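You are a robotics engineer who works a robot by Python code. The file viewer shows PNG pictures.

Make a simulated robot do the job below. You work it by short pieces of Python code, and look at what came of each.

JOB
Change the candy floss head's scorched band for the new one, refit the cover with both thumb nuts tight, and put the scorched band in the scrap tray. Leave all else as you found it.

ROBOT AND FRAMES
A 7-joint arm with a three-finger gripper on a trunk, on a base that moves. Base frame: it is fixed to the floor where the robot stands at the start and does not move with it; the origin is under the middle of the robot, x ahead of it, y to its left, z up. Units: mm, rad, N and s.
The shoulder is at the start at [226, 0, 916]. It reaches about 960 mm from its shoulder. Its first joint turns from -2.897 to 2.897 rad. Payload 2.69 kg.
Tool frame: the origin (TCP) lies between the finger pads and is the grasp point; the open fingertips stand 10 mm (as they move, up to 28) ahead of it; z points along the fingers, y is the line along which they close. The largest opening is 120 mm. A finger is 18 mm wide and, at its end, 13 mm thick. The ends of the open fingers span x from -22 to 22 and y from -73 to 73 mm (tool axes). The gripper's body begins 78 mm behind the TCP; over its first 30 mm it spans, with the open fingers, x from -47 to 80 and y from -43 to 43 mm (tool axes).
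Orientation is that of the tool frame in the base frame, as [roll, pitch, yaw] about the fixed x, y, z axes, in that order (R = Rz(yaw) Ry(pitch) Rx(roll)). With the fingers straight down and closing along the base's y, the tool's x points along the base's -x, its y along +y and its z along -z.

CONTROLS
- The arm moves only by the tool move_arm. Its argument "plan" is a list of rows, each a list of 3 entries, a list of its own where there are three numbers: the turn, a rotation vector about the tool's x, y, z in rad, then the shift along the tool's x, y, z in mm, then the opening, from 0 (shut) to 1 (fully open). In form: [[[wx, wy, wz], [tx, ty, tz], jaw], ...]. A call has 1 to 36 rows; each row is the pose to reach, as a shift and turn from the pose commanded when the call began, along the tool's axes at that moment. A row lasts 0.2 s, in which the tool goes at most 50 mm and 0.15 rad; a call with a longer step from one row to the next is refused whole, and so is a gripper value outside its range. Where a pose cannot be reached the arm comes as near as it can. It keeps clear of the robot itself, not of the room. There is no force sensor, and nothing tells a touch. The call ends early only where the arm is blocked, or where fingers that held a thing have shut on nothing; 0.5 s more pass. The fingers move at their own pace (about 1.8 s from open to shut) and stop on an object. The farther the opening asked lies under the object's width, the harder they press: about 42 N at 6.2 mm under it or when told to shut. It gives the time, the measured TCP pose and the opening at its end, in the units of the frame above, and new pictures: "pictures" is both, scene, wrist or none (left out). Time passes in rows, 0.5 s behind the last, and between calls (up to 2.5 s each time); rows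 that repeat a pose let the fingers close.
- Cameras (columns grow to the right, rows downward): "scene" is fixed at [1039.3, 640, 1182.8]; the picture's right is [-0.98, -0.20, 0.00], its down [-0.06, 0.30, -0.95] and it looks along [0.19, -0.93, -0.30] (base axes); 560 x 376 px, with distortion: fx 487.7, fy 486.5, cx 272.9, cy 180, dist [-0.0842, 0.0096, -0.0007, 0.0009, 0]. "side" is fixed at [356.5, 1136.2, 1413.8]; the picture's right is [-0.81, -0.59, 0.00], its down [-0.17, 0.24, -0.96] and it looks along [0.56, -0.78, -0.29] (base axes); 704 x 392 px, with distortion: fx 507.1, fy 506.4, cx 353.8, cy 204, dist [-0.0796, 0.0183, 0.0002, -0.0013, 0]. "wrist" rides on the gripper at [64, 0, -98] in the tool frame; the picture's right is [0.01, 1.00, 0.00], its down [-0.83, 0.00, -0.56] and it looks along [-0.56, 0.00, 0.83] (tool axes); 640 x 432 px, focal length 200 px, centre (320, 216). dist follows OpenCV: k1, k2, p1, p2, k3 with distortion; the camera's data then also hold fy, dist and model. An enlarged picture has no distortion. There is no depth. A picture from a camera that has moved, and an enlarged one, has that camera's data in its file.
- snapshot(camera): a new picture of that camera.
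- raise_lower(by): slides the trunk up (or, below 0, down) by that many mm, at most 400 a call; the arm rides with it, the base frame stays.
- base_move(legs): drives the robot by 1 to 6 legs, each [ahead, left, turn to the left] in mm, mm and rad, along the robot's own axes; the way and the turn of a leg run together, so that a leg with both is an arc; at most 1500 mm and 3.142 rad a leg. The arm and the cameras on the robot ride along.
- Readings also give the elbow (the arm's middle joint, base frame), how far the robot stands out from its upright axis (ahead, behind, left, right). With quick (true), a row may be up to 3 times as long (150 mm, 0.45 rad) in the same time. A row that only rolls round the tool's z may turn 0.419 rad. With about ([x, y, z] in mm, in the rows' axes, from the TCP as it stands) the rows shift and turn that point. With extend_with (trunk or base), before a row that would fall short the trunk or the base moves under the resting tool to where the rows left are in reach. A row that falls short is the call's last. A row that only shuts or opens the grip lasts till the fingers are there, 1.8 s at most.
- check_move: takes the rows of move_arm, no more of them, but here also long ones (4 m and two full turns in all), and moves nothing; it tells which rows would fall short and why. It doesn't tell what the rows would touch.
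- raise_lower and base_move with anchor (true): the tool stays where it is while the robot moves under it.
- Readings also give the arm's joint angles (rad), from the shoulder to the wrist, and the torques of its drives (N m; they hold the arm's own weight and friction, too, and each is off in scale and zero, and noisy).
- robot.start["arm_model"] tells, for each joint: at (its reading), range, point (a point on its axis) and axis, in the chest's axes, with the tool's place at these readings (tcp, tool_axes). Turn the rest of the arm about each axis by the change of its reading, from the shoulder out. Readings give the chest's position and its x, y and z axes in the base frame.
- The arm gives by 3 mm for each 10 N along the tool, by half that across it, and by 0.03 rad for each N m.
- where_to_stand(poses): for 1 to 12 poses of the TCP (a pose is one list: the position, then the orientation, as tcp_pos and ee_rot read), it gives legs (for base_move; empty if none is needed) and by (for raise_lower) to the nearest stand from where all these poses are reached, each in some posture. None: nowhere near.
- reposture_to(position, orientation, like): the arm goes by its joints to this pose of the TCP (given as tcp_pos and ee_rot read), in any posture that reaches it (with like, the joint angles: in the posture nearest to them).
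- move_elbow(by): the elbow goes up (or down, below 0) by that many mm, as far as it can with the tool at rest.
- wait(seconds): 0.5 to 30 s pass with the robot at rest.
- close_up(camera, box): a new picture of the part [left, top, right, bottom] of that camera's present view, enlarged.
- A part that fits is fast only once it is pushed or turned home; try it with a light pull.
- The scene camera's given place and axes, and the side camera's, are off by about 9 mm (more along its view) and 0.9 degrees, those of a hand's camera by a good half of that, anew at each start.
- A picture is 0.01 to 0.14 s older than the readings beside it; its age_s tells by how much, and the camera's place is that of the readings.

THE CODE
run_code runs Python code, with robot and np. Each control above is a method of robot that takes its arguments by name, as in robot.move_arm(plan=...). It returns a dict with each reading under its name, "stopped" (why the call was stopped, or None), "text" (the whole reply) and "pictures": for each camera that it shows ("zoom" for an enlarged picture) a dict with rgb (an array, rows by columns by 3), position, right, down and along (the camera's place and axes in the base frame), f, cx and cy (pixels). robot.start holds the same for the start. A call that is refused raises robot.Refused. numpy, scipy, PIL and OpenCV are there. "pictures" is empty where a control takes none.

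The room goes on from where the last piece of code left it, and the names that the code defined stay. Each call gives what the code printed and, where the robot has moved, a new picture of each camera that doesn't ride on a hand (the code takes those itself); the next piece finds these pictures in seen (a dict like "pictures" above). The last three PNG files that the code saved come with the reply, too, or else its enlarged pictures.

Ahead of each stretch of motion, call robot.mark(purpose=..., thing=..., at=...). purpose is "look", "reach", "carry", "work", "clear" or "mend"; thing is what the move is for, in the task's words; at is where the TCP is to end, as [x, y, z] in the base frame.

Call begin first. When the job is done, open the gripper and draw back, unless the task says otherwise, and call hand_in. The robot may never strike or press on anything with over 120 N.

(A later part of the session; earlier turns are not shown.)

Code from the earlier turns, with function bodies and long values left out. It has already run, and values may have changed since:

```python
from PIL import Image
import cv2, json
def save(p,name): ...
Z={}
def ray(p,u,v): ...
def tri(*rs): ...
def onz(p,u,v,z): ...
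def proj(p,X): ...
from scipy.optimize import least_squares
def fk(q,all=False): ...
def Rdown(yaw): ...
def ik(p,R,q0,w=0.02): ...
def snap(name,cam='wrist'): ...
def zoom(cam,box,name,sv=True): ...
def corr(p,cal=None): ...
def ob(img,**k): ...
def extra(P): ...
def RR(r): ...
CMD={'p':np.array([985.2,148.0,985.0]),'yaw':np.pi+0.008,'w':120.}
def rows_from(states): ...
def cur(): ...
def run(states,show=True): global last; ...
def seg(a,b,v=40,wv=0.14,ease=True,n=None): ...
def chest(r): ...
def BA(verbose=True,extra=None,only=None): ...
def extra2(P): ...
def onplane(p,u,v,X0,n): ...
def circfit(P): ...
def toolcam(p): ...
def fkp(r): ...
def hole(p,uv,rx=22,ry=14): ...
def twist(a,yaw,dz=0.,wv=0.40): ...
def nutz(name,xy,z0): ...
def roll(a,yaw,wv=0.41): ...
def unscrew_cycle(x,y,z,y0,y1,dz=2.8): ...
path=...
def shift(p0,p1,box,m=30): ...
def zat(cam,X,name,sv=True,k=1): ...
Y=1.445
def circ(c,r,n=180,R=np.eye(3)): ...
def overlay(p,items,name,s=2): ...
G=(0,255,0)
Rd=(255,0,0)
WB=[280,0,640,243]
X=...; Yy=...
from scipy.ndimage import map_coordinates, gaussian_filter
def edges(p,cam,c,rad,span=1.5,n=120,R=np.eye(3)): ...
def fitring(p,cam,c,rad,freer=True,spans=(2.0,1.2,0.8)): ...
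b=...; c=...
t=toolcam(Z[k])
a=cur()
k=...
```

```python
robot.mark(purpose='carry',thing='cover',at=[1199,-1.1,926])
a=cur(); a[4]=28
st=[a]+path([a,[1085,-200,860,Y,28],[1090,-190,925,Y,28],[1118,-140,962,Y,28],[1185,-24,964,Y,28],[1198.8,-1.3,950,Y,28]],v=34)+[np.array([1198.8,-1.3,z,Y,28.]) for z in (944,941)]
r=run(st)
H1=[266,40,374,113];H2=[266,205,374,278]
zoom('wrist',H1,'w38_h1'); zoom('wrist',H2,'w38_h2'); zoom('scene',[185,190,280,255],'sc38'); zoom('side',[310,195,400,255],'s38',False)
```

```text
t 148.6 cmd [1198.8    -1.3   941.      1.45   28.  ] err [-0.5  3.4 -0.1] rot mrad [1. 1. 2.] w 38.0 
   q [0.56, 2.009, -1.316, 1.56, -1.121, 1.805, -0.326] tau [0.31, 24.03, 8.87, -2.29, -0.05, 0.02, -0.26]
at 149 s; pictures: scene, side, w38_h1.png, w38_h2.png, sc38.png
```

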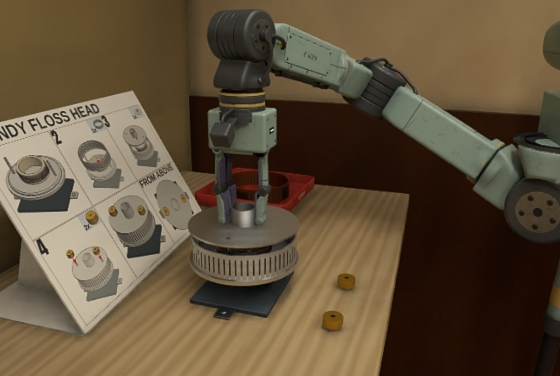

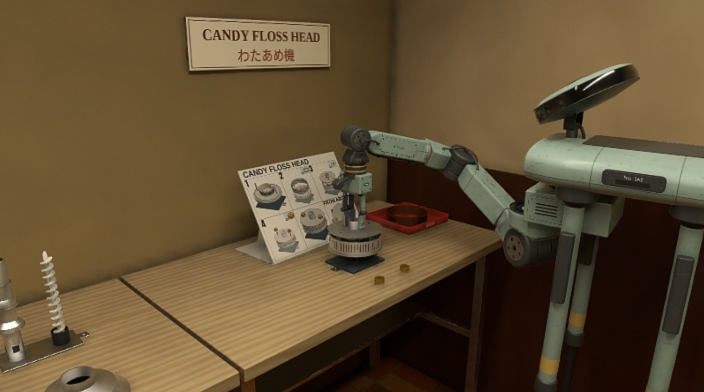

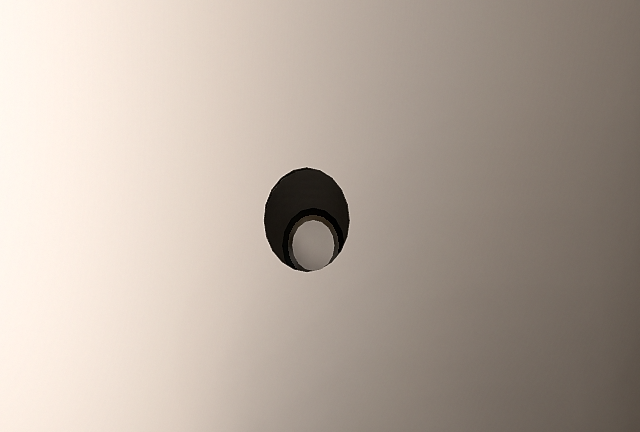

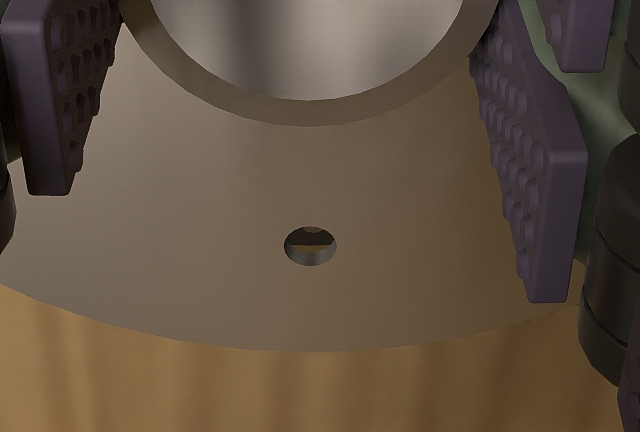

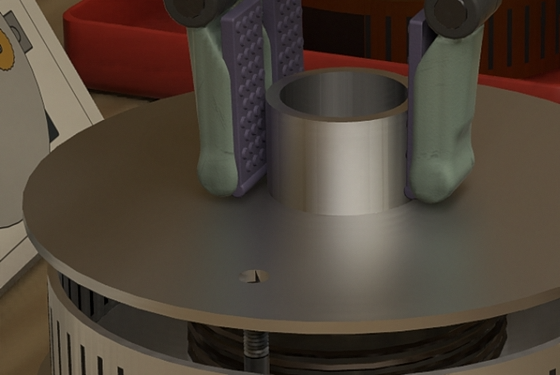

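```python
t=toolcam(Z['w38_h1']); h=onz(t,307,219.5,32.2); s=onz(t,313,244.5,38.5); print(h,s,s-h)
t2=toolcam(Z['w38_h2']); h2=onz(t2,310,246,32.2); s2=onz(t2,313,223,38.5); print(h2,s2,s2-h2)
off=Rdown(Y)@np.r_[(s-h)[:2],0]; print(off)
a=cur(); a[:2]+=off[:2]; a[2]=938.5
r=run([a])
zoom('wrist',H1,'w39_h1'); zoom('wrist',H2,'w39_h2')
```

```text
[60.82 -0.34 32.2 ] [58.96  0.18 38.5 ] [-1.86  0.53  6.3 ]
[-61.33  -0.28  32.2 ] [-62.36   0.14  38.5 ] [-1.03  0.43  6.3 ]
[ 0.29 -1.91  0.  ]
t 149.3 cmd [1199.09   -3.21  938.5     1.45   28.  ] err [ 2.21  2.61 -1.  ] rot mrad [1. 1. 2.] w 38.0 
   q [0.567, 2.004, -1.318, 1.569, -1.124, 1.801, -0.328] tau [0.9, 23.89, 9.26, -2.09, 0.0, 0.03, -0.24]
at 149 s; pictures: scene, side, w39_h1.png, w39_h2.png
```

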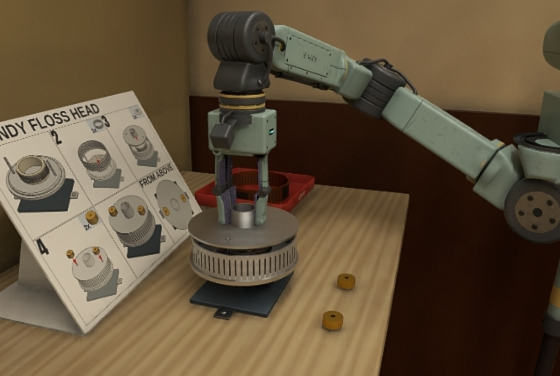

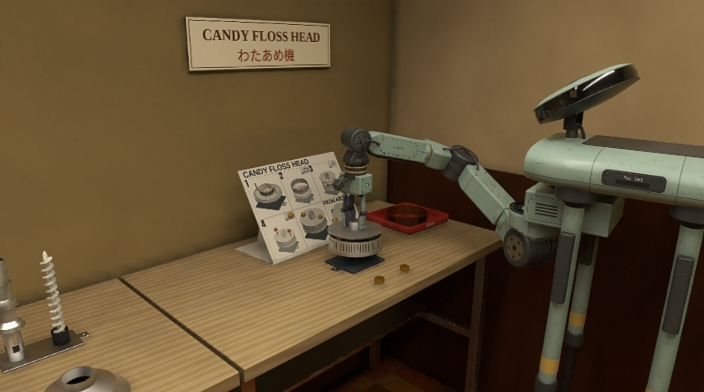

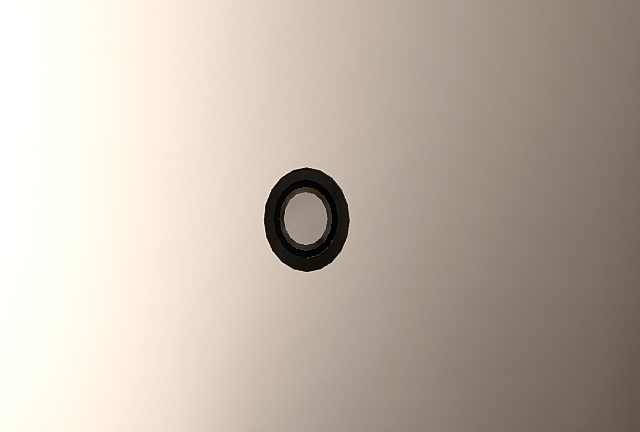

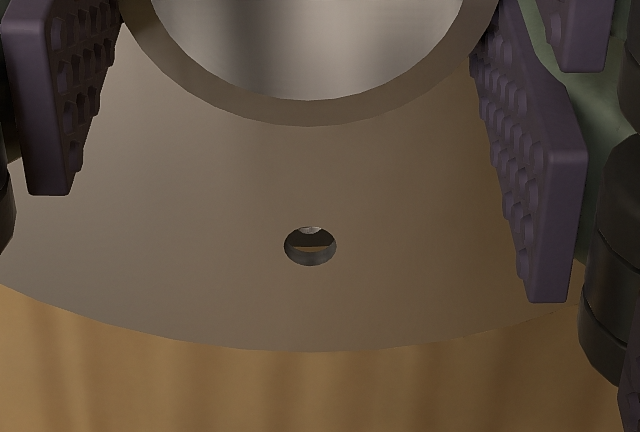

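```python
a=cur()
r=run([np.r_[a[:2],z,a[3:]] for z in (936,932,928,924.5)])
zoom('wrist',H1,'w40_h1'); zoom('scene',[185,190,280,255],'sc40'); zoom('side',[310,195,400,255],'s40')
for k in ['sc19','sc22','sc40']: print(k,fitring(Z[k],corr(Z[k]),[1199.8,-0.9,894],82))
```

```text
t 150.3 cmd [1199.09   -3.21  924.5     1.45   28.  ] err [2.31 0.31 1.1 ] rot mrad [1. 1. 2.] w 38.0 
   q [0.574, 1.988, -1.328, 1.593, -1.136, 1.782, -0.321] tau [0.7, 22.3, 7.68, -1.09, -0.14, 0.0, -0.24]
sc19 (array([1200.48,   -1.56,  894.  ]), 82.05, 64, 68)
sc22 (array([1199.85,   -1.5 ,  894.  ]), 82.08, 52, 59)
sc40 (array([1200.75,   -3.52,  894.  ]), 82.39, 56, 62)
at 150 s; pictures: scene, side, w40_h1.png, sc40.png, s40.png
```

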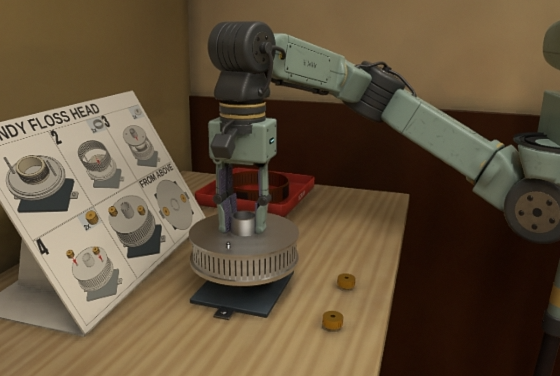

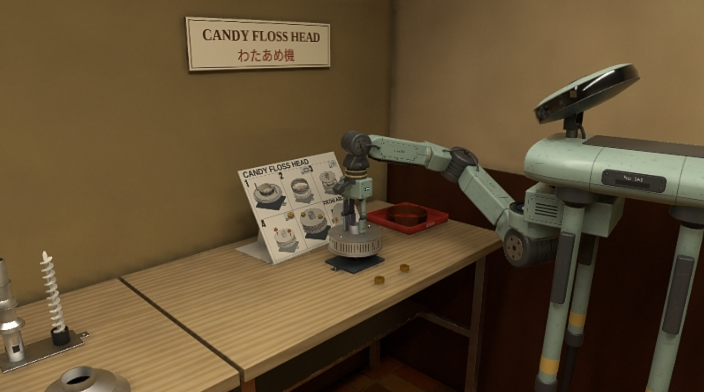

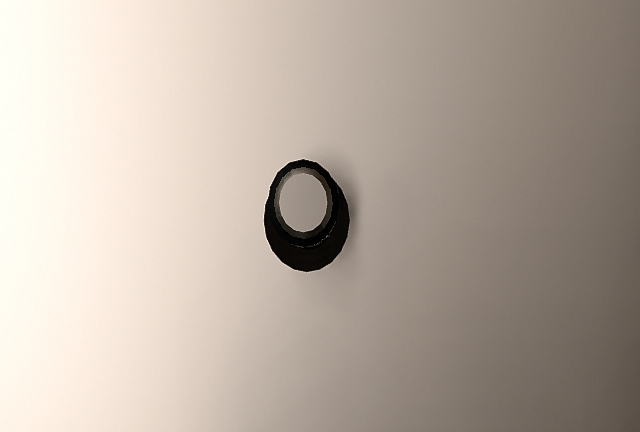

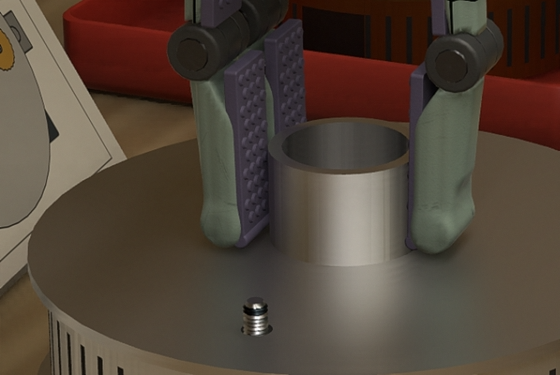

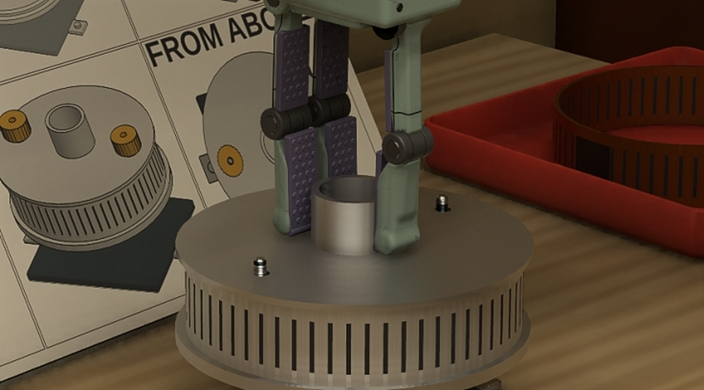

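```python
a=cur(); a[:3]+=[-0.2,1.2,0.3]
robot.mark(purpose='clear',thing='cover',at=[1199,-2,965])
b=a.copy(); b[4]=54
r=run([a,b,b+[0,0,12,0,0],b+[0,0,30,0,0],b+[0,0,40,0,0]])
zoom('scene',[185,190,280,255],'sc41'); zoom('wrist',H1,'w41_h1',False)
print(fitring(Z['sc41'],corr(Z['sc41']),[1199.8,-0.9,894],82))
robot.mark(purpose='reach',thing='first thumb nut',at=[1058,75,832])
r=run(path([cur(),[1170,14,970,1.65,48],[1090,58,958,2.2,44],[1061,73,915,2.7,44],[1058,75,866,3.1,44]],v=36))
zoom('wrist',[260,110,380,220],'w42_a'); zat('scene',[1058,75,825],'sc42n')
```

```text
t 152.1 cmd [1198.89   -2.01  964.8     1.45   54.  ] err [ 1.11  0.91 -1.7 ] rot mrad [1. 1. 2.] w 53.4 
   q [0.552, 2.035, -1.295, 1.513, -1.101, 1.841, -0.346] tau [0.87, 24.54, 8.42, -1.69, 0.08, 0.16, -0.23]
(array([1200.47,   -2.59,  894.  ]), 82.04, 66, 69)
t 155.2 cmd [1058.    75.   866.     3.1   44. ] err [ 0.1  3.5 -0.6] rot mrad [-1. -6. -3.] w 43.6 
   q [0.459, 1.859, -1.243, 2.012, -1.168, 1.73, -1.457] tau [0.9, 20.86, 8.65, -1.57, 0.11, 0.11, -0.23]
at 155 s; pictures: scene, side, sc41.png, w42_a.png, sc42n.png
```

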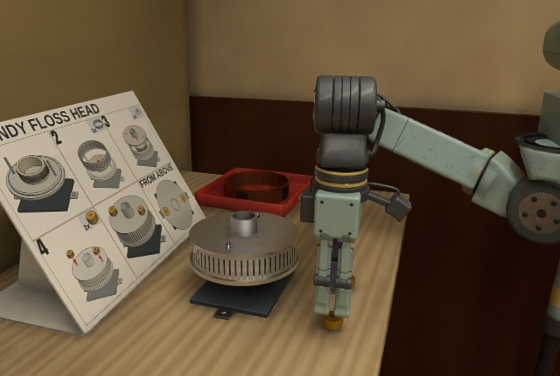

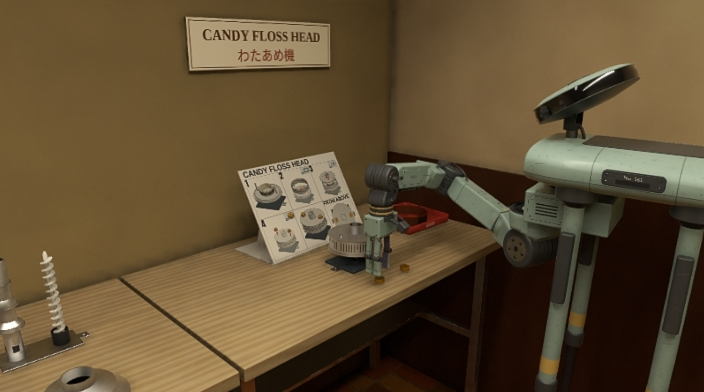

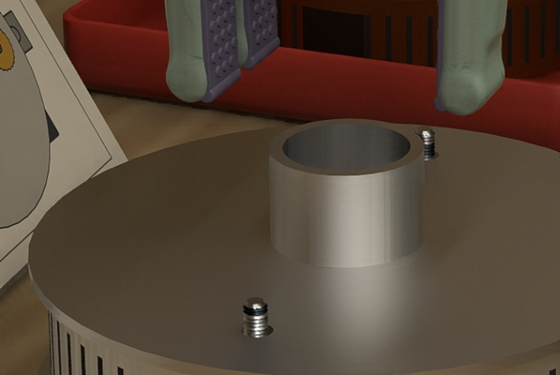

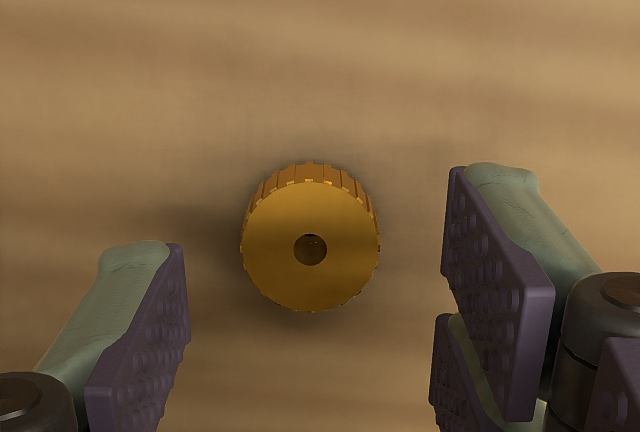

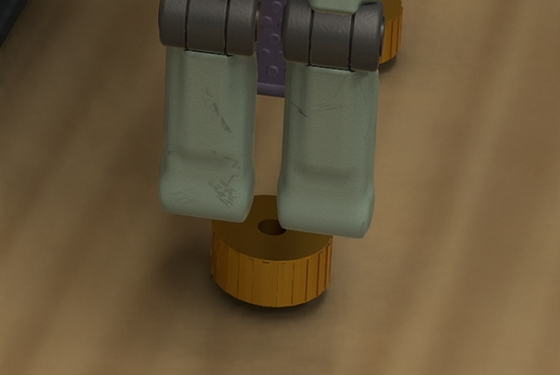

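```python
t=toolcam(Z['w42_a']); n=onz(t,310,249.5,50.6); off=Rdown(CMD['yaw'])@n; print(n,off)
a=cur(); a[:2]+=off[:2]; a[2]=832; a[3]=3.45; a[4]=38
st=seg(cur(),a,v=12,wv=0.146); a=a.copy(); a[4]=18
r=run(st+[a]); NB=[260,130,380,240]; zoom('wrist',NB,'w43_a',False)
if 23<r['width']<28:
    robot.mark(purpose='carry',thing='first thumb nut',at=[1206.8,58.3,931])
    x,y=a[:2]
    r=run(path([a,[x,y,862,3.5,18],[x+10,y-1,935,3.7,18],[1125,67,975,3.9,18],[1192,59.5,980,4.03,18],[1206.6,58.2,972,4.05,18]],v=34))
    zoom('wrist',[230,60,410,230],'w44_a'); zoom('scene',[185,175,280,255],'sc44')
```

```text
[-1.18 -0.95 50.6 ] [  1.14  -0.99 -50.6 ]
t 157.5 cmd [1059.14   74.01  832.      3.45   18.  ] err [-0.44  2.09 -1.7 ] rot mrad [-1. -2.  0.] w 25.2 
   q [0.456, 1.77, -1.274, 2.056, -1.255, 1.733, -1.784] tau [0.51, 20.75, 8.62, -1.04, 0.08, 0.08, -0.27]
t 159.6 cmd [1206.6    58.2   972.      4.05   18.  ] err [ 1.3  3.3 -0.3] rot mrad [-1.  0.  2.] w 25.2 
   q [0.309, 1.897, -1.173, 1.37, -1.3, 2.011, -2.855] tau [0.75, 27.15, 8.05, -0.39, -0.07, 0.24, -0.23]
at 160 s; pictures: scene, side, w44_a.png, sc44.png
```

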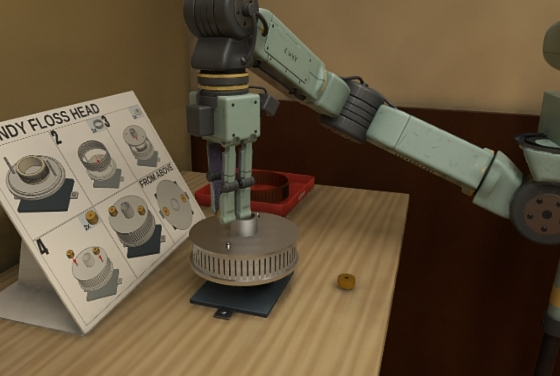

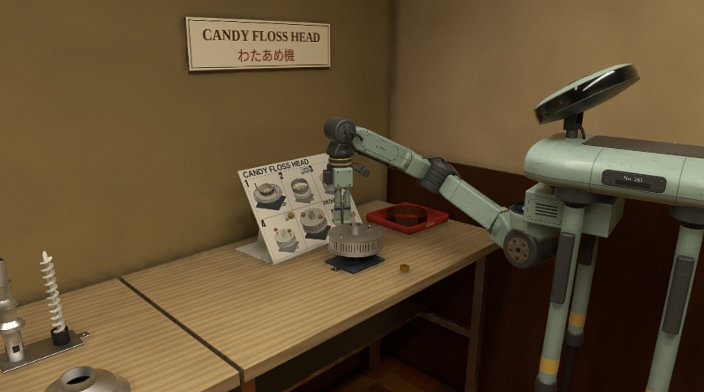

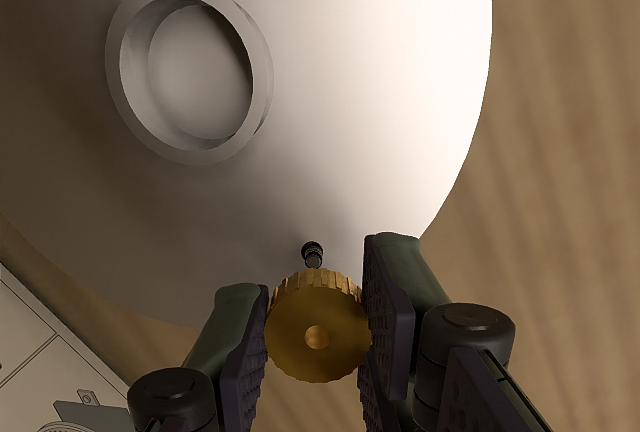

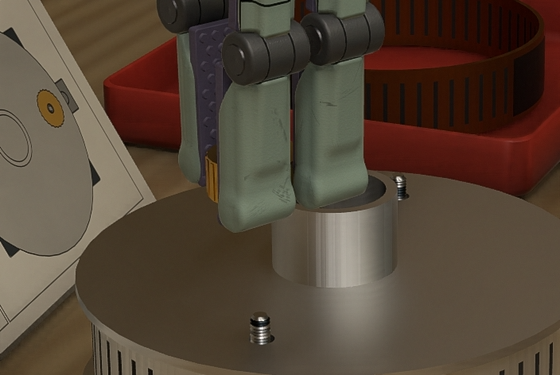

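```python
zoom('wrist',NB,'w44_n'); TBX=[200,0,400,135]; zoom('wrist',TBX,'w44_t')
def ring3(p,c,rad_true,spans=(2.5,1.2,0.8)):
    t=toolcam(p); c,rr,n,m=fitring(p,t,c,rad_true,spans=spans); o=t['position']; return o+(c-o)*rad_true/rr,rr,n,m
def intool(X): return Rdown(CMD['yaw']).T@(np.array(X)-CMD['p']-[0.8,0.8,-0.8])
g=intool([1200.3,-1.6,918.9]); print(g,fitring(Z['w44_t'],toolcam(Z['w44_t']),g,16.5),fitring(Z['w44_t'],toolcam(Z['w44_t']),g,20))
for k in ['w11_a','w44_n']: print(k,fitring(Z[k],toolcam(Z[k]),[0,0,15.5],3.3,spans=(1.5,.7)))
print(intool([1207.6,58.9,902.3]))
```

```text
[ 52.15 -31.67  52.3 ] (array([ 53.86, -32.76,  52.3 ]), 16.61, 117, 118) (array([ 53.84, -32.73,  52.3 ]), 20.2, 95, 103)
w11_a (array([ 0.86,  0.35, 15.5 ]), 3.33, 120, 120)
w44_n (array([-0.07,  0.37, 15.5 ]), 3.35, 116, 119)
[-0.04 -0.22 68.9 ]
at 160 s; pictures: w44_n.png, w44_t.png
```

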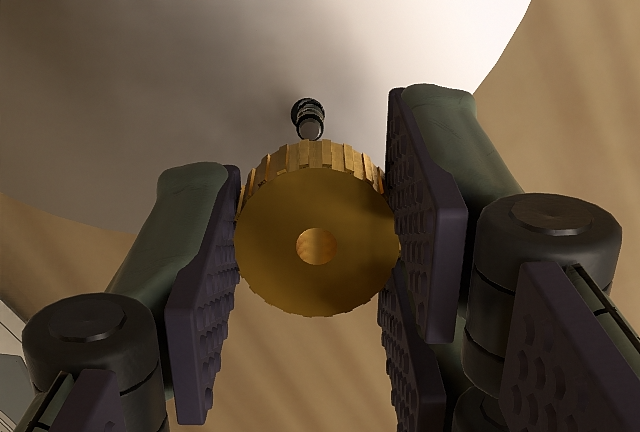

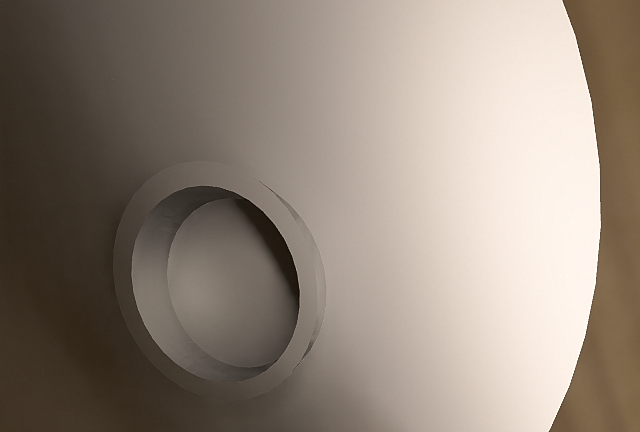

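```python
stud=onz(toolcam(Z['w44_n']),310.5,129,69.0); V=stud-np.array([53.86,-32.76,52.3]); nut=np.array([-0.3,0.37,16]); print(stud,V)
off=Rdown(CMD['yaw'])@(stud-nut); print(off)
a=cur(); a[:2]+=off[:2]*0.8; a[2]=938
r=run(seg(cur(),a,v=14))
def hand_shift(refs,news,boxes,X):
    A=[];b=[]
    for r0,r1,bx in zip(refs,news,boxes):
        s,q=shift(Z[r0],Z[r1],bx,m=40); c=corr(Z[r0]); J=np.stack([proj(c,np.array(X)+e)[0]-proj(c,X)[0] for e in np.eye(3)],1); A.append(J); b.append(s); print('  ',r1,s,q)
    d,res=np.linalg.lstsq(np.vstack(A),np.concatenate(b),rcond=None)[:2]; return d,res
def checkA(n):
    zoom('wrist',NB,f'w{n}_n'); zoom('wrist',TBX,f'w{n}_t',False); zoom('scene',[185,190,280,255],f'sc{n}'); zoom('side',[310,195,400,255],f's{n}')
    p=Z[f'w{n}_t']; f=fitring(p,toolcam(p),[52.5,-31.5,CMD['p'][2]-919.7],16.6); print(f)
    print('wrist: stud-nut world',(Rdown(CMD['yaw'])@(f[0]+V-nut))[:2])
    d,res=hand_shift(['sc11','s11'],[f'sc{n}',f's{n}'],[(215,110,385,340),(222,140,320,270)],[1207,80,920])
    print('hand vs ref',d,res,'-> stud-nut',-(d+Rdown(CMD['yaw'])@(nut-[0.9,0.35,15.4]))[:2])
checkA(45)
```

```text
[ 1.13 -0.99 69.  ] [-52.73  31.77  16.7 ]
[  0.19  -1.96 -53.  ]
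t 160.7 cmd [1206.76   56.63  938.      4.05   18.  ] err [ 0.54  2.87 -2.3 ] rot mrad [-3.  1.  1.] w 25.2 
   q [0.36, 1.894, -1.251, 1.452, -1.269, 1.913, -2.845] tau [0.66, 25.98, 8.85, -0.78, 0.01, 0.07, -0.26]
(array([ 52.04, -31.58,  18.3 ]), 16.6, 116, 117)
wrist: stud-nut world [0.38 0.2 ]
   sc45 [  1.95 -20.82] 0.984
   s45 [  1.66 -11.02] 0.977
hand vs ref [-0.38 -0.7   4.96] [0.02] -> stud-nut [-0.34 -0.26]
at 161 s; pictures: scene, side, w45_n.png, sc45.png, s45.png
```

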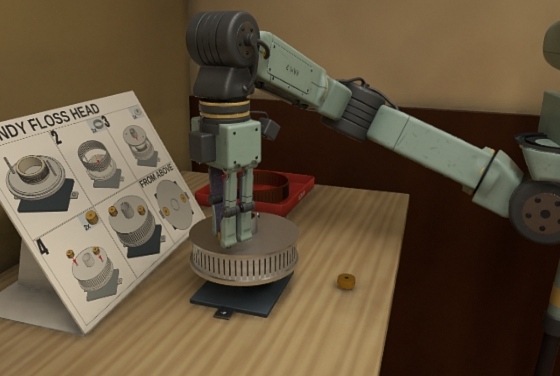

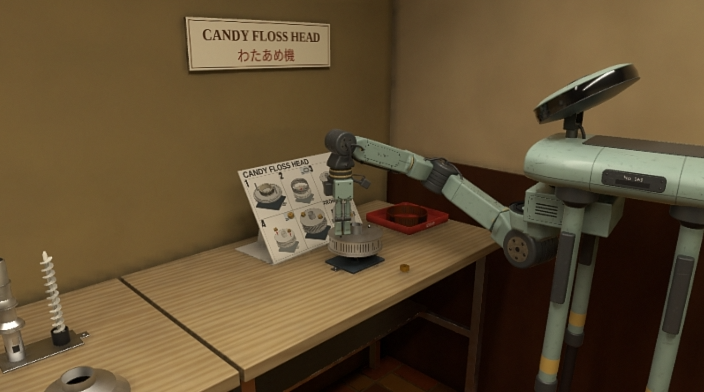

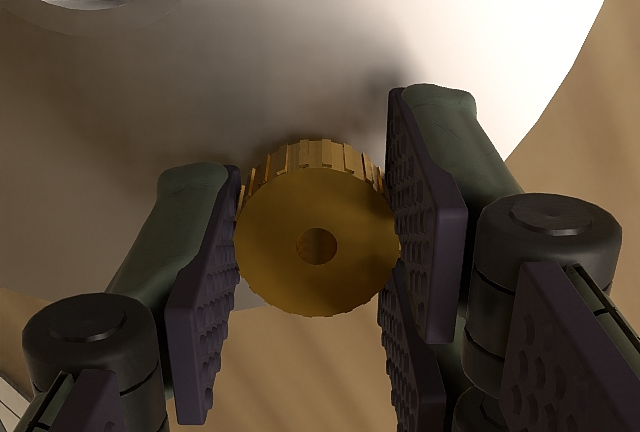

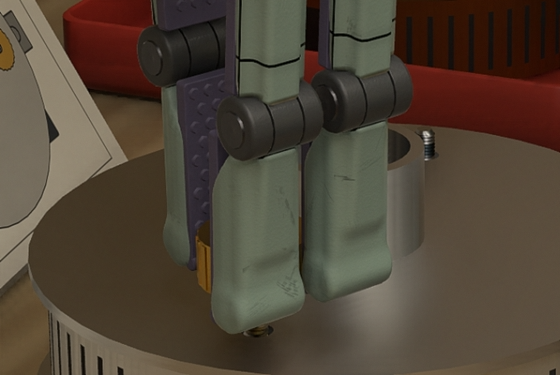

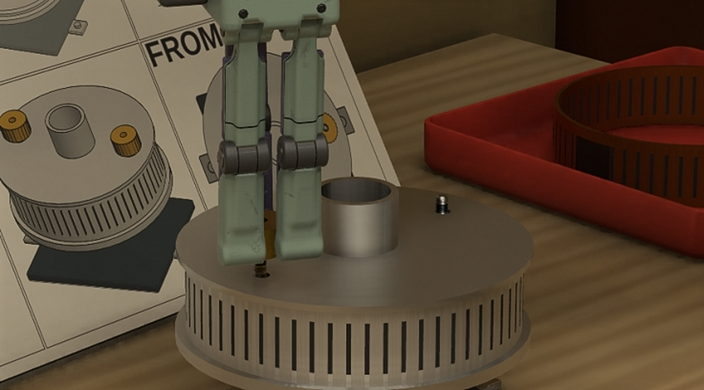

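```python
a=cur(); a[1]+=0.2
r=run([np.r_[a[:2],z,a[3:]] for z in (935.5,933,930.5,928.5)])
checkA(46)
```

```text
t 161.7 cmd [1206.76   56.83  928.5     4.05   18.  ] err [0.54 1.97 1.4 ] rot mrad [-2. -1.  1.] w 25.2 
   q [0.363, 1.885, -1.257, 1.466, -1.276, 1.904, -2.841] tau [0.46, 21.85, 6.66, 0.31, 0.4, 0.11, -0.25]
(array([ 52.36, -30.42,   8.8 ]), 16.13, 106, 106)
wrist: stud-nut world [-0.73  0.66]
   sc46 [1.31 4.66] 0.984
   s46 [1.35 2.82] 0.976
hand vs ref [ 0.   -0.94 -1.58] [0.] -> stud-nut [-0.72 -0.02]
at 162 s; pictures: scene, side, w46_n.png, sc46.png, s46.png
```

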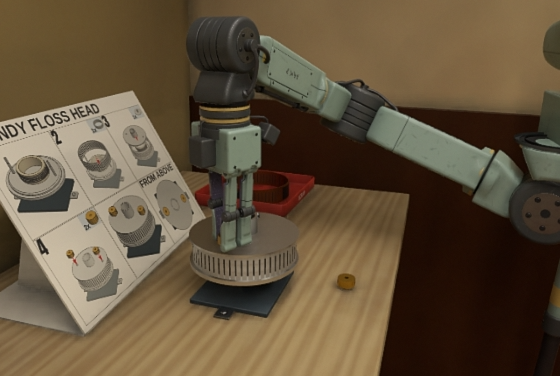

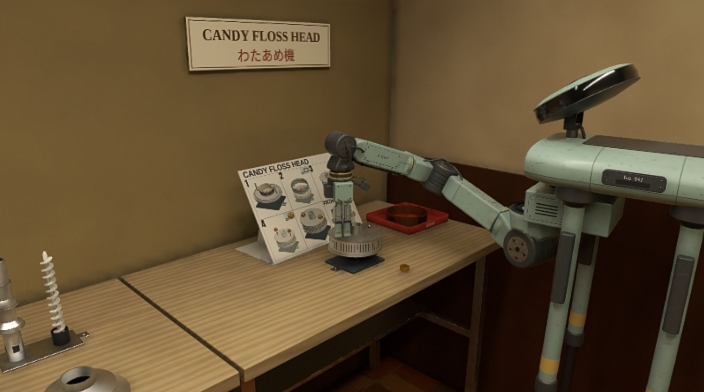

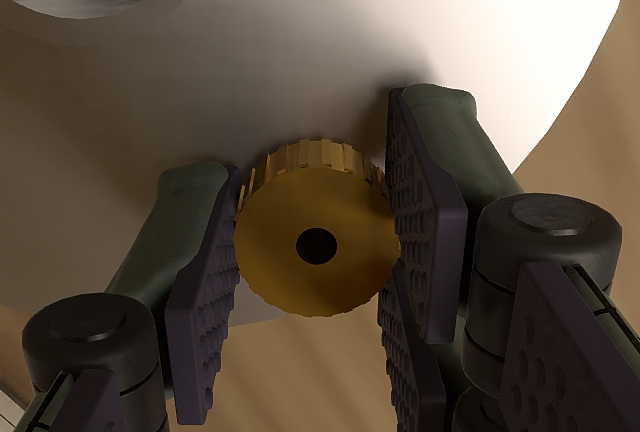

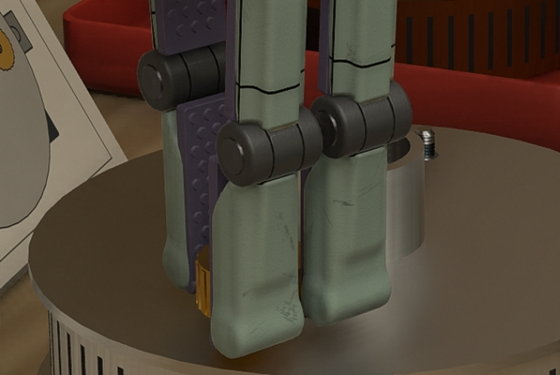

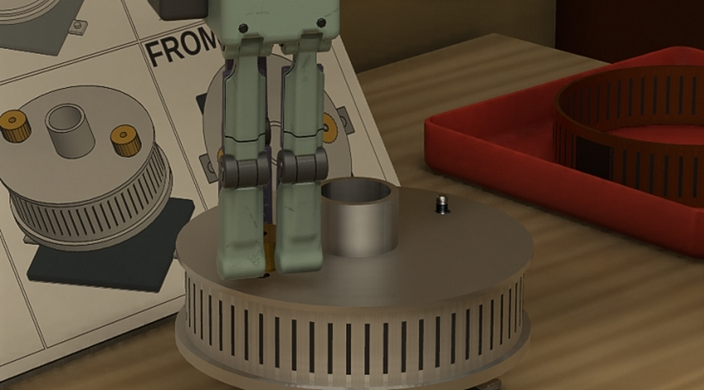

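```python
robot.mark(purpose='work',thing='first thumb nut (screw on)',at=[1206.7,57.5,927])
a=cur(); a[:2]=[1206.6,57.4]
r=run(twist(a,-1.70,dz=-0.2)); SA=5.75
zoom('scene',[185,190,280,255],'sc47'); zoom('wrist',NB,'w47_n')
XA=[1207.3,58.9]
for k in ['sc4','sc7','sc47']: print(k,nutz(k,XA,910.3 if k!='sc47' else 913.4))
```

```text
t 165.3 cmd [1206.6   57.4  928.3   -1.7   18. ] err [2.3 1.2 1.7] rot mrad [ 4. -4.  4.] w 25.2 
   q [0.414, 2.08, -1.459, 1.468, -1.07, 1.714, 2.826] tau [0.17, 21.98, 6.58, -1.02, 1.01, 0.73, -0.19]
sc4 (array([1207.76,   58.9 ,  910.35]), array([254.04, 270.55]), 267)
sc7 (array([1207.77,   58.9 ,  911.16]), array([253.95, 267.44]), 269)
sc47 (array([1207.72,   58.9 ,  913.38]), array([253.96, 258.85]), 261)
at 165 s; pictures: scene, side, sc47.png, w47_n.png
```

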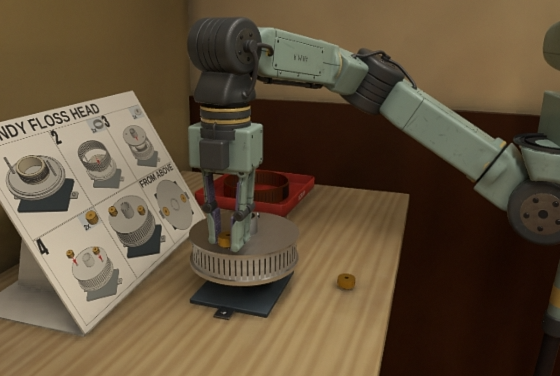

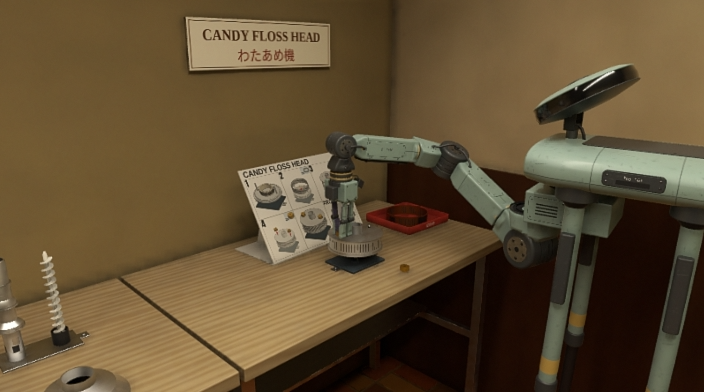

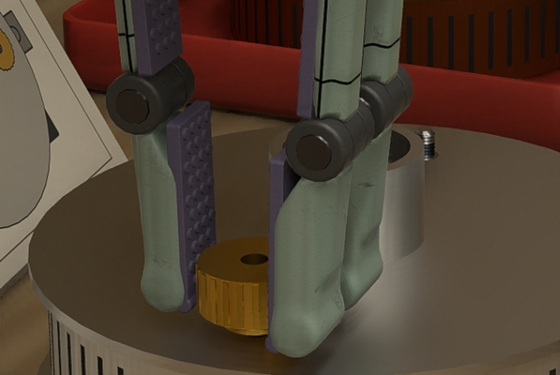

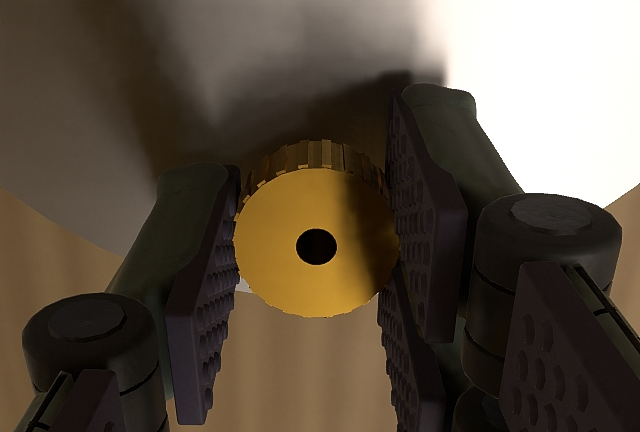

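```python
def screw_cycle(x,y,z,y0,y1,dz=-1.6):
    a=np.array([x,y,z,CMD['yaw'],35.]); o=cur(); o[4]=35
    st=[o]+twist(a,y0,wv=0.41)
    b=st[-1].copy(); b[4]=18
    st+=[b]+twist(b,y1,dz=dz)
    return run(st)
zn=913.38
for i in range(2):
    r=screw_cycle(1206.5,57.9,zn+16.7,4.05,-1.70); SA+=5.75
    zoom('scene',[185,190,280,255],'sc48'); zoom('wrist',NB,'w48_n')
    m=nutz('sc48',XA,zn-0.9); print(m); dzz=zn-m[0][2]; zn=m[0][2]
    if dzz<0.6 or r['stopped']: break
```

```text
t 174.4 cmd [1206.5    57.9   928.48   -1.7    18.  ] err [ 1.3   0.9  -3.18] rot mrad [ 4. -2.  2.] w 25.5 
   q [0.412, 2.061, -1.443, 1.473, -1.091, 1.726, 2.838] tau [0.28, 24.17, 8.52, -2.15, 0.29, 0.09, -0.26]
(array([1207.74,   58.9 ,  912.49]), array([253.94, 262.29]), 263)
t 183.3 cmd [1206.5    57.9   927.59   -1.7    18.  ] err [ 0.2   1.2  -1.09] rot mrad [-1.  1. -8.] w 25.3 
   q [0.414, 2.101, -1.487, 1.471, -1.047, 1.695, 2.829] tau [-0.51, 22.57, 6.91, -1.34, 0.47, -0.42, -0.26]
(array([1207.76,   58.9 ,  911.56]), array([253.95, 265.88]), 259)
at 183 s; pictures: scene, side, sc48.png, w48_n.png
```

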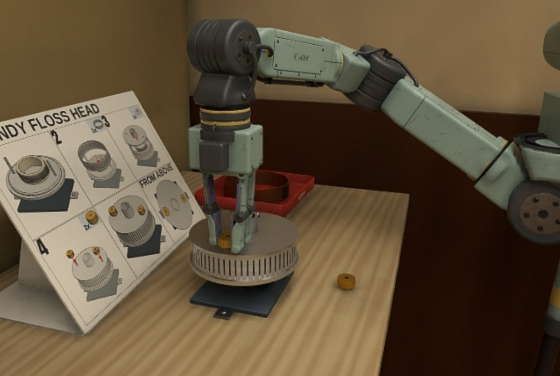

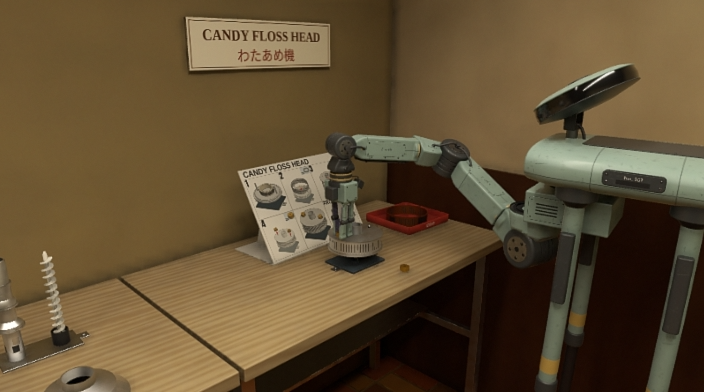

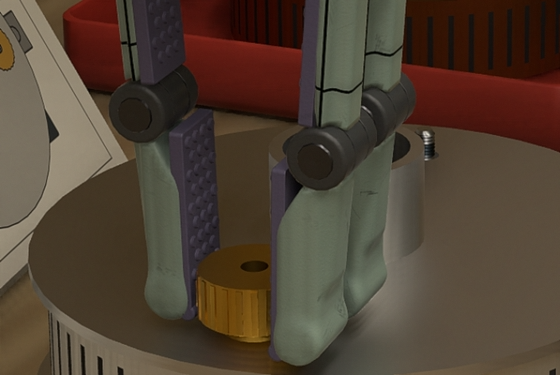

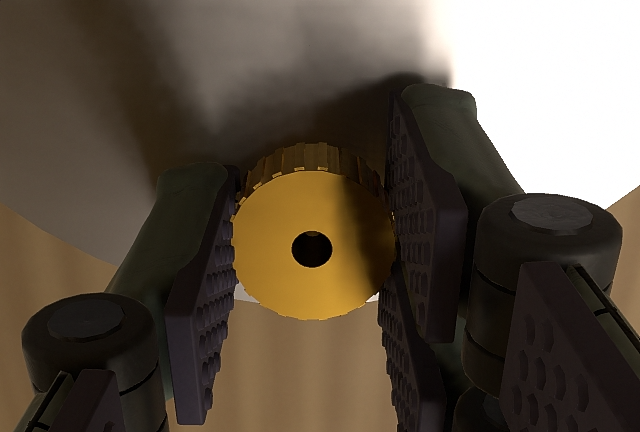

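```python
r=screw_cycle(1206.5,57.9,zn+16.9,4.05,-1.70,dz=-1.0); SA+=5.75
zoom('scene',[185,190,280,255],'sc49',False); m=nutz('sc49',XA,zn-0.9); print(m); zn=m[0][2]
rem=(zn-910.35)*2*np.pi; print('rad left',rem)
r=screw_cycle(1206.5,57.9,927.4,3.75,3.75-rem+0.1,dz=-0.4); SA+=rem-0.1
zoom('scene',[185,190,280,255],'sc50'); zoom('wrist',NB,'w50_n'); print(nutz('sc50',XA,910.4))
```

```text
t 191.7 cmd [1206.5    57.9   927.46   -1.7    18.  ] err [ 1.9   1.8  -1.86] rot mrad [ 2. -2. -4.] w 25.3 
   q [0.412, 2.077, -1.459, 1.473, -1.075, 1.712, 2.836] tau [0.91, 24.92, 7.85, -1.51, 0.66, 0.49, -0.26]
(array([1207.73,   58.9 ,  910.65]), array([254.15, 269.4 ]), 268)
rad left 1.8913213999721803
t 198.0 cmd [1206.5    57.9   927.      1.96   18.  ] err [ 1.   1.1 -1.5] rot mrad [ 2.  1. -4.] w 25.5 
   q [0.405, 2.019, -1.405, 1.475, -1.129, 1.761, -0.796] tau [0.59, 25.51, 8.06, -2.4, -0.72, -0.57, -0.23]
(array([1207.75,   58.9 ,  910.38]), array([254.1 , 270.43]), 264)
at 198 s; pictures: scene, side, sc50.png, w50_n.png
```

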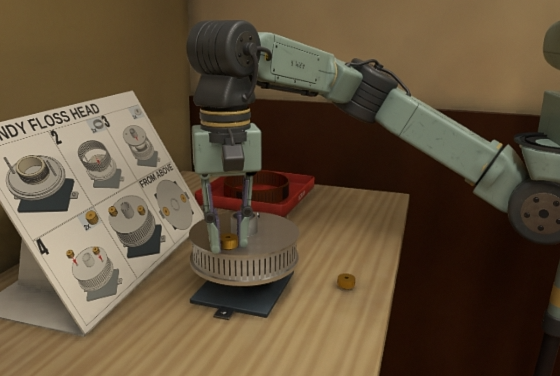

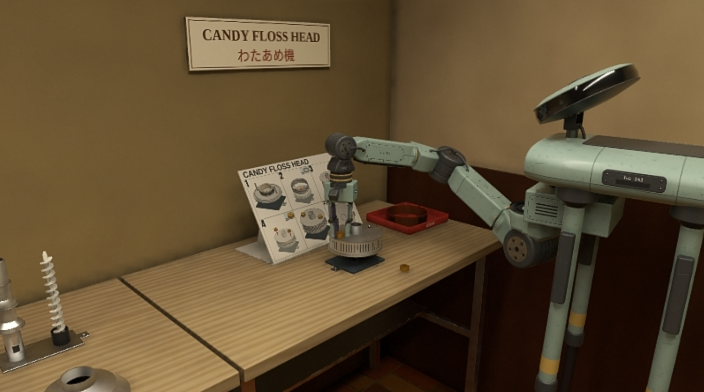

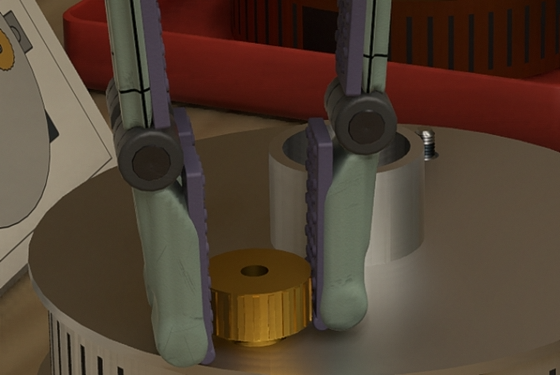

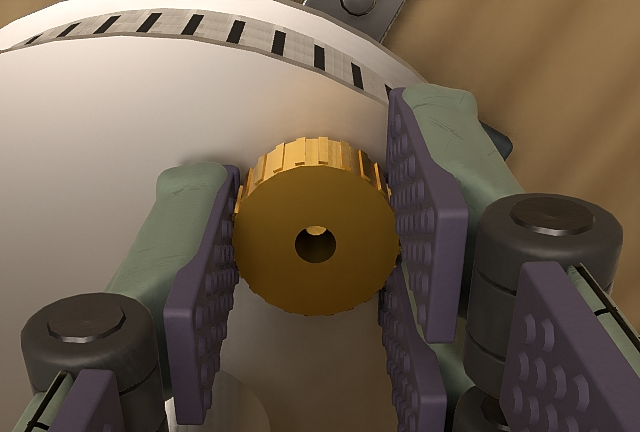

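```python
robot.mark(purpose='work',thing='first thumb nut (tighten)',at=[1206.5,57.9,927])
ims=[Z['w50_n']['rgb'][120:330,220:410]]
for i in range(4):
    a=cur(); r=run([a-[0,0,0,0.2,0],a-[0,0,0,0.38,0]]); SA+=0.38
    zoom('scene',[185,190,280,255],'sc51'); zoom('wrist',NB,'w51_n',False); print(nutz('sc51',XA,910.4)); ims.append(Z['w51_n']['rgb'][120:330,220:410])
    if r['joint torques'][6]>-0.1 or r['stopped']: break
Image.fromarray(cv2.resize(np.hstack(ims),None,fx=2,fy=2,interpolation=cv2.INTER_CUBIC)).save('cmp.png')
```

```text
t 198.7 cmd [1206.5    57.9   927.      1.58   18.  ] err [1.1 2.2 0.1] rot mrad [-0.  5.  3.] w 25.2 
   q [0.401, 2.019, -1.403, 1.471, -1.129, 1.766, -0.421] tau [0.43, 25.32, 8.01, -2.49, -0.44, -0.4, -0.17]
(array([1207.79,   58.9 ,  910.32]), array([253.94, 270.66]), 266)
t 199.4 cmd [1206.5   57.9  927.     1.2   18. ] err [ 1.1  3.1 -0.8] rot mrad [ 4. -2.  6.] w 25.2 
   q [0.407, 2.028, -1.408, 1.478, -1.124, 1.751, -0.045] tau [2.12, 25.14, 7.83, -2.2, -0.52, 0.59, -0.06]
(array([1207.8 ,   58.9 ,  910.27]), array([253.9 , 270.85]), 259)
at 199 s; pictures: scene, side, sc51.png, cmp.png
```

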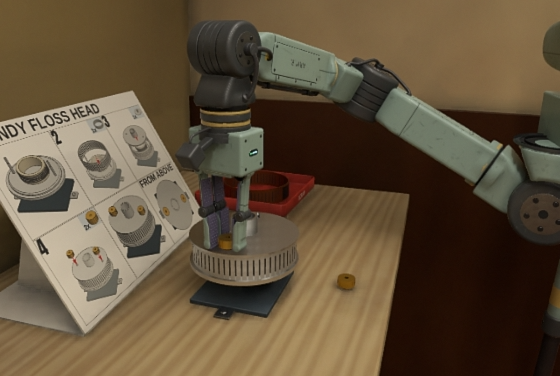

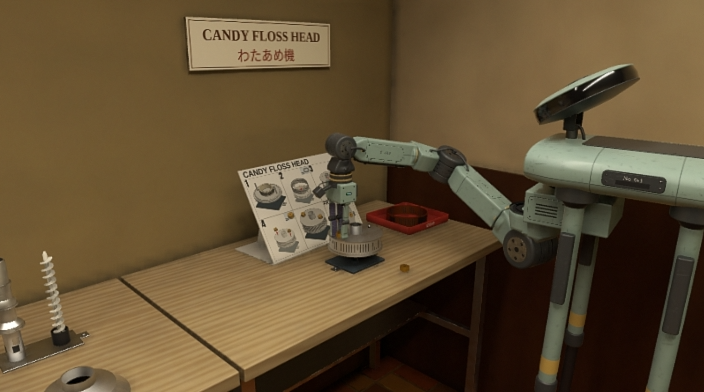

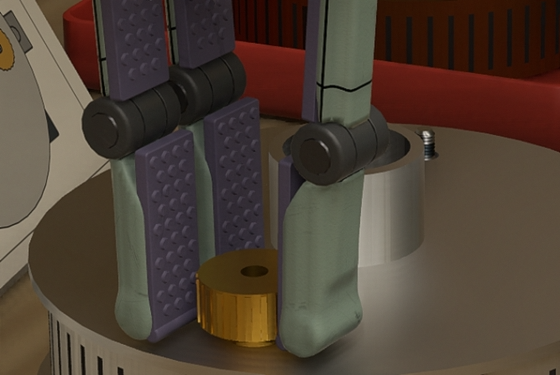

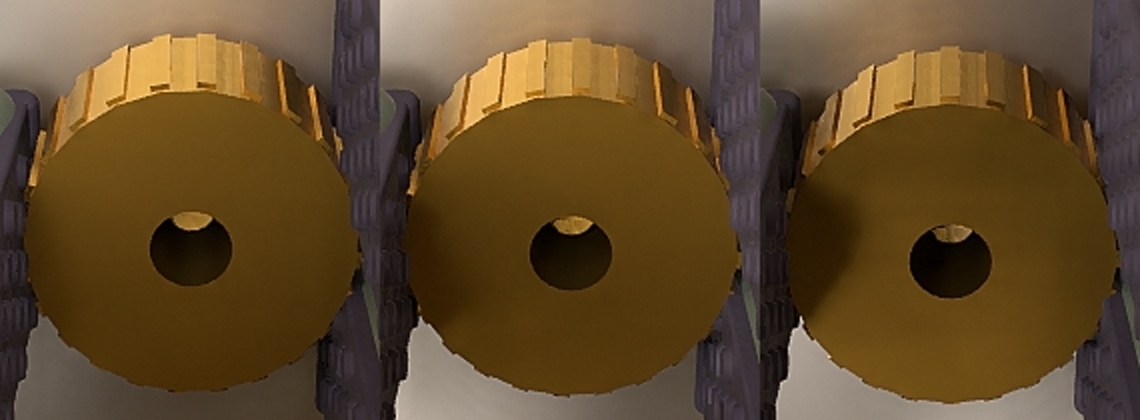

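```python
ims=[Z['w51_n']['rgb'][120:350,220:410]]; ims2=[Z['sc51']['rgb'][230:360,160:350]]
for i in range(2):
    a=cur(); r=run([a-[0,0,0,0.16,0],a-[0,0,0,0.30,0]]); SA+=0.30
    zoom('scene',[185,190,280,255],'sc52'); zoom('wrist',NB,'w52_n'); print(nutz('sc52',XA,910.3)); ims.append(Z['w52_n']['rgb'][120:350,220:410]); ims2.append(Z['sc52']['rgb'][230:360,160:350])
    if r['joint torques'][6]>0.3 or r['stopped']: break
Image.fromarray(cv2.resize(np.vstack([np.hstack(ims),np.hstack(ims2)]),None,fx=2,fy=2,interpolation=cv2.INTER_CUBIC)).save('cmp.png')
```

```text
t 200.1 cmd [1206.5   57.9  927.     0.9   18. ] err [ 1.9  3.1 -0.7] rot mrad [ 6. -2.  8.] w 25.2 
   q [0.401, 2.007, -1.389, 1.475, -1.145, 1.768, 0.258] tau [1.65, 25.95, 8.18, -1.37, 0.51, 1.06, 0.11]
(array([1209.29,   58.9 ,  910.25]), array([247.89, 270.39]), 296)
t 200.8 cmd [1206.5   57.9  927.     0.6   18. ] err [ 2.1  2.7 -0.7] rot mrad [ 8. -8. 17.] w 25.6 
   q [0.412, 2.039, -1.419, 1.48, -1.115, 1.737, 0.536] tau [1.69, 25.29, 7.55, -1.17, 1.16, 1.22, 0.21]
(array([1211.35,   58.9 ,  909.92]), array([239.55, 270.97]), 116)
at 201 s; pictures: scene, side, sc52.png, w52_n.png, cmp.png
```

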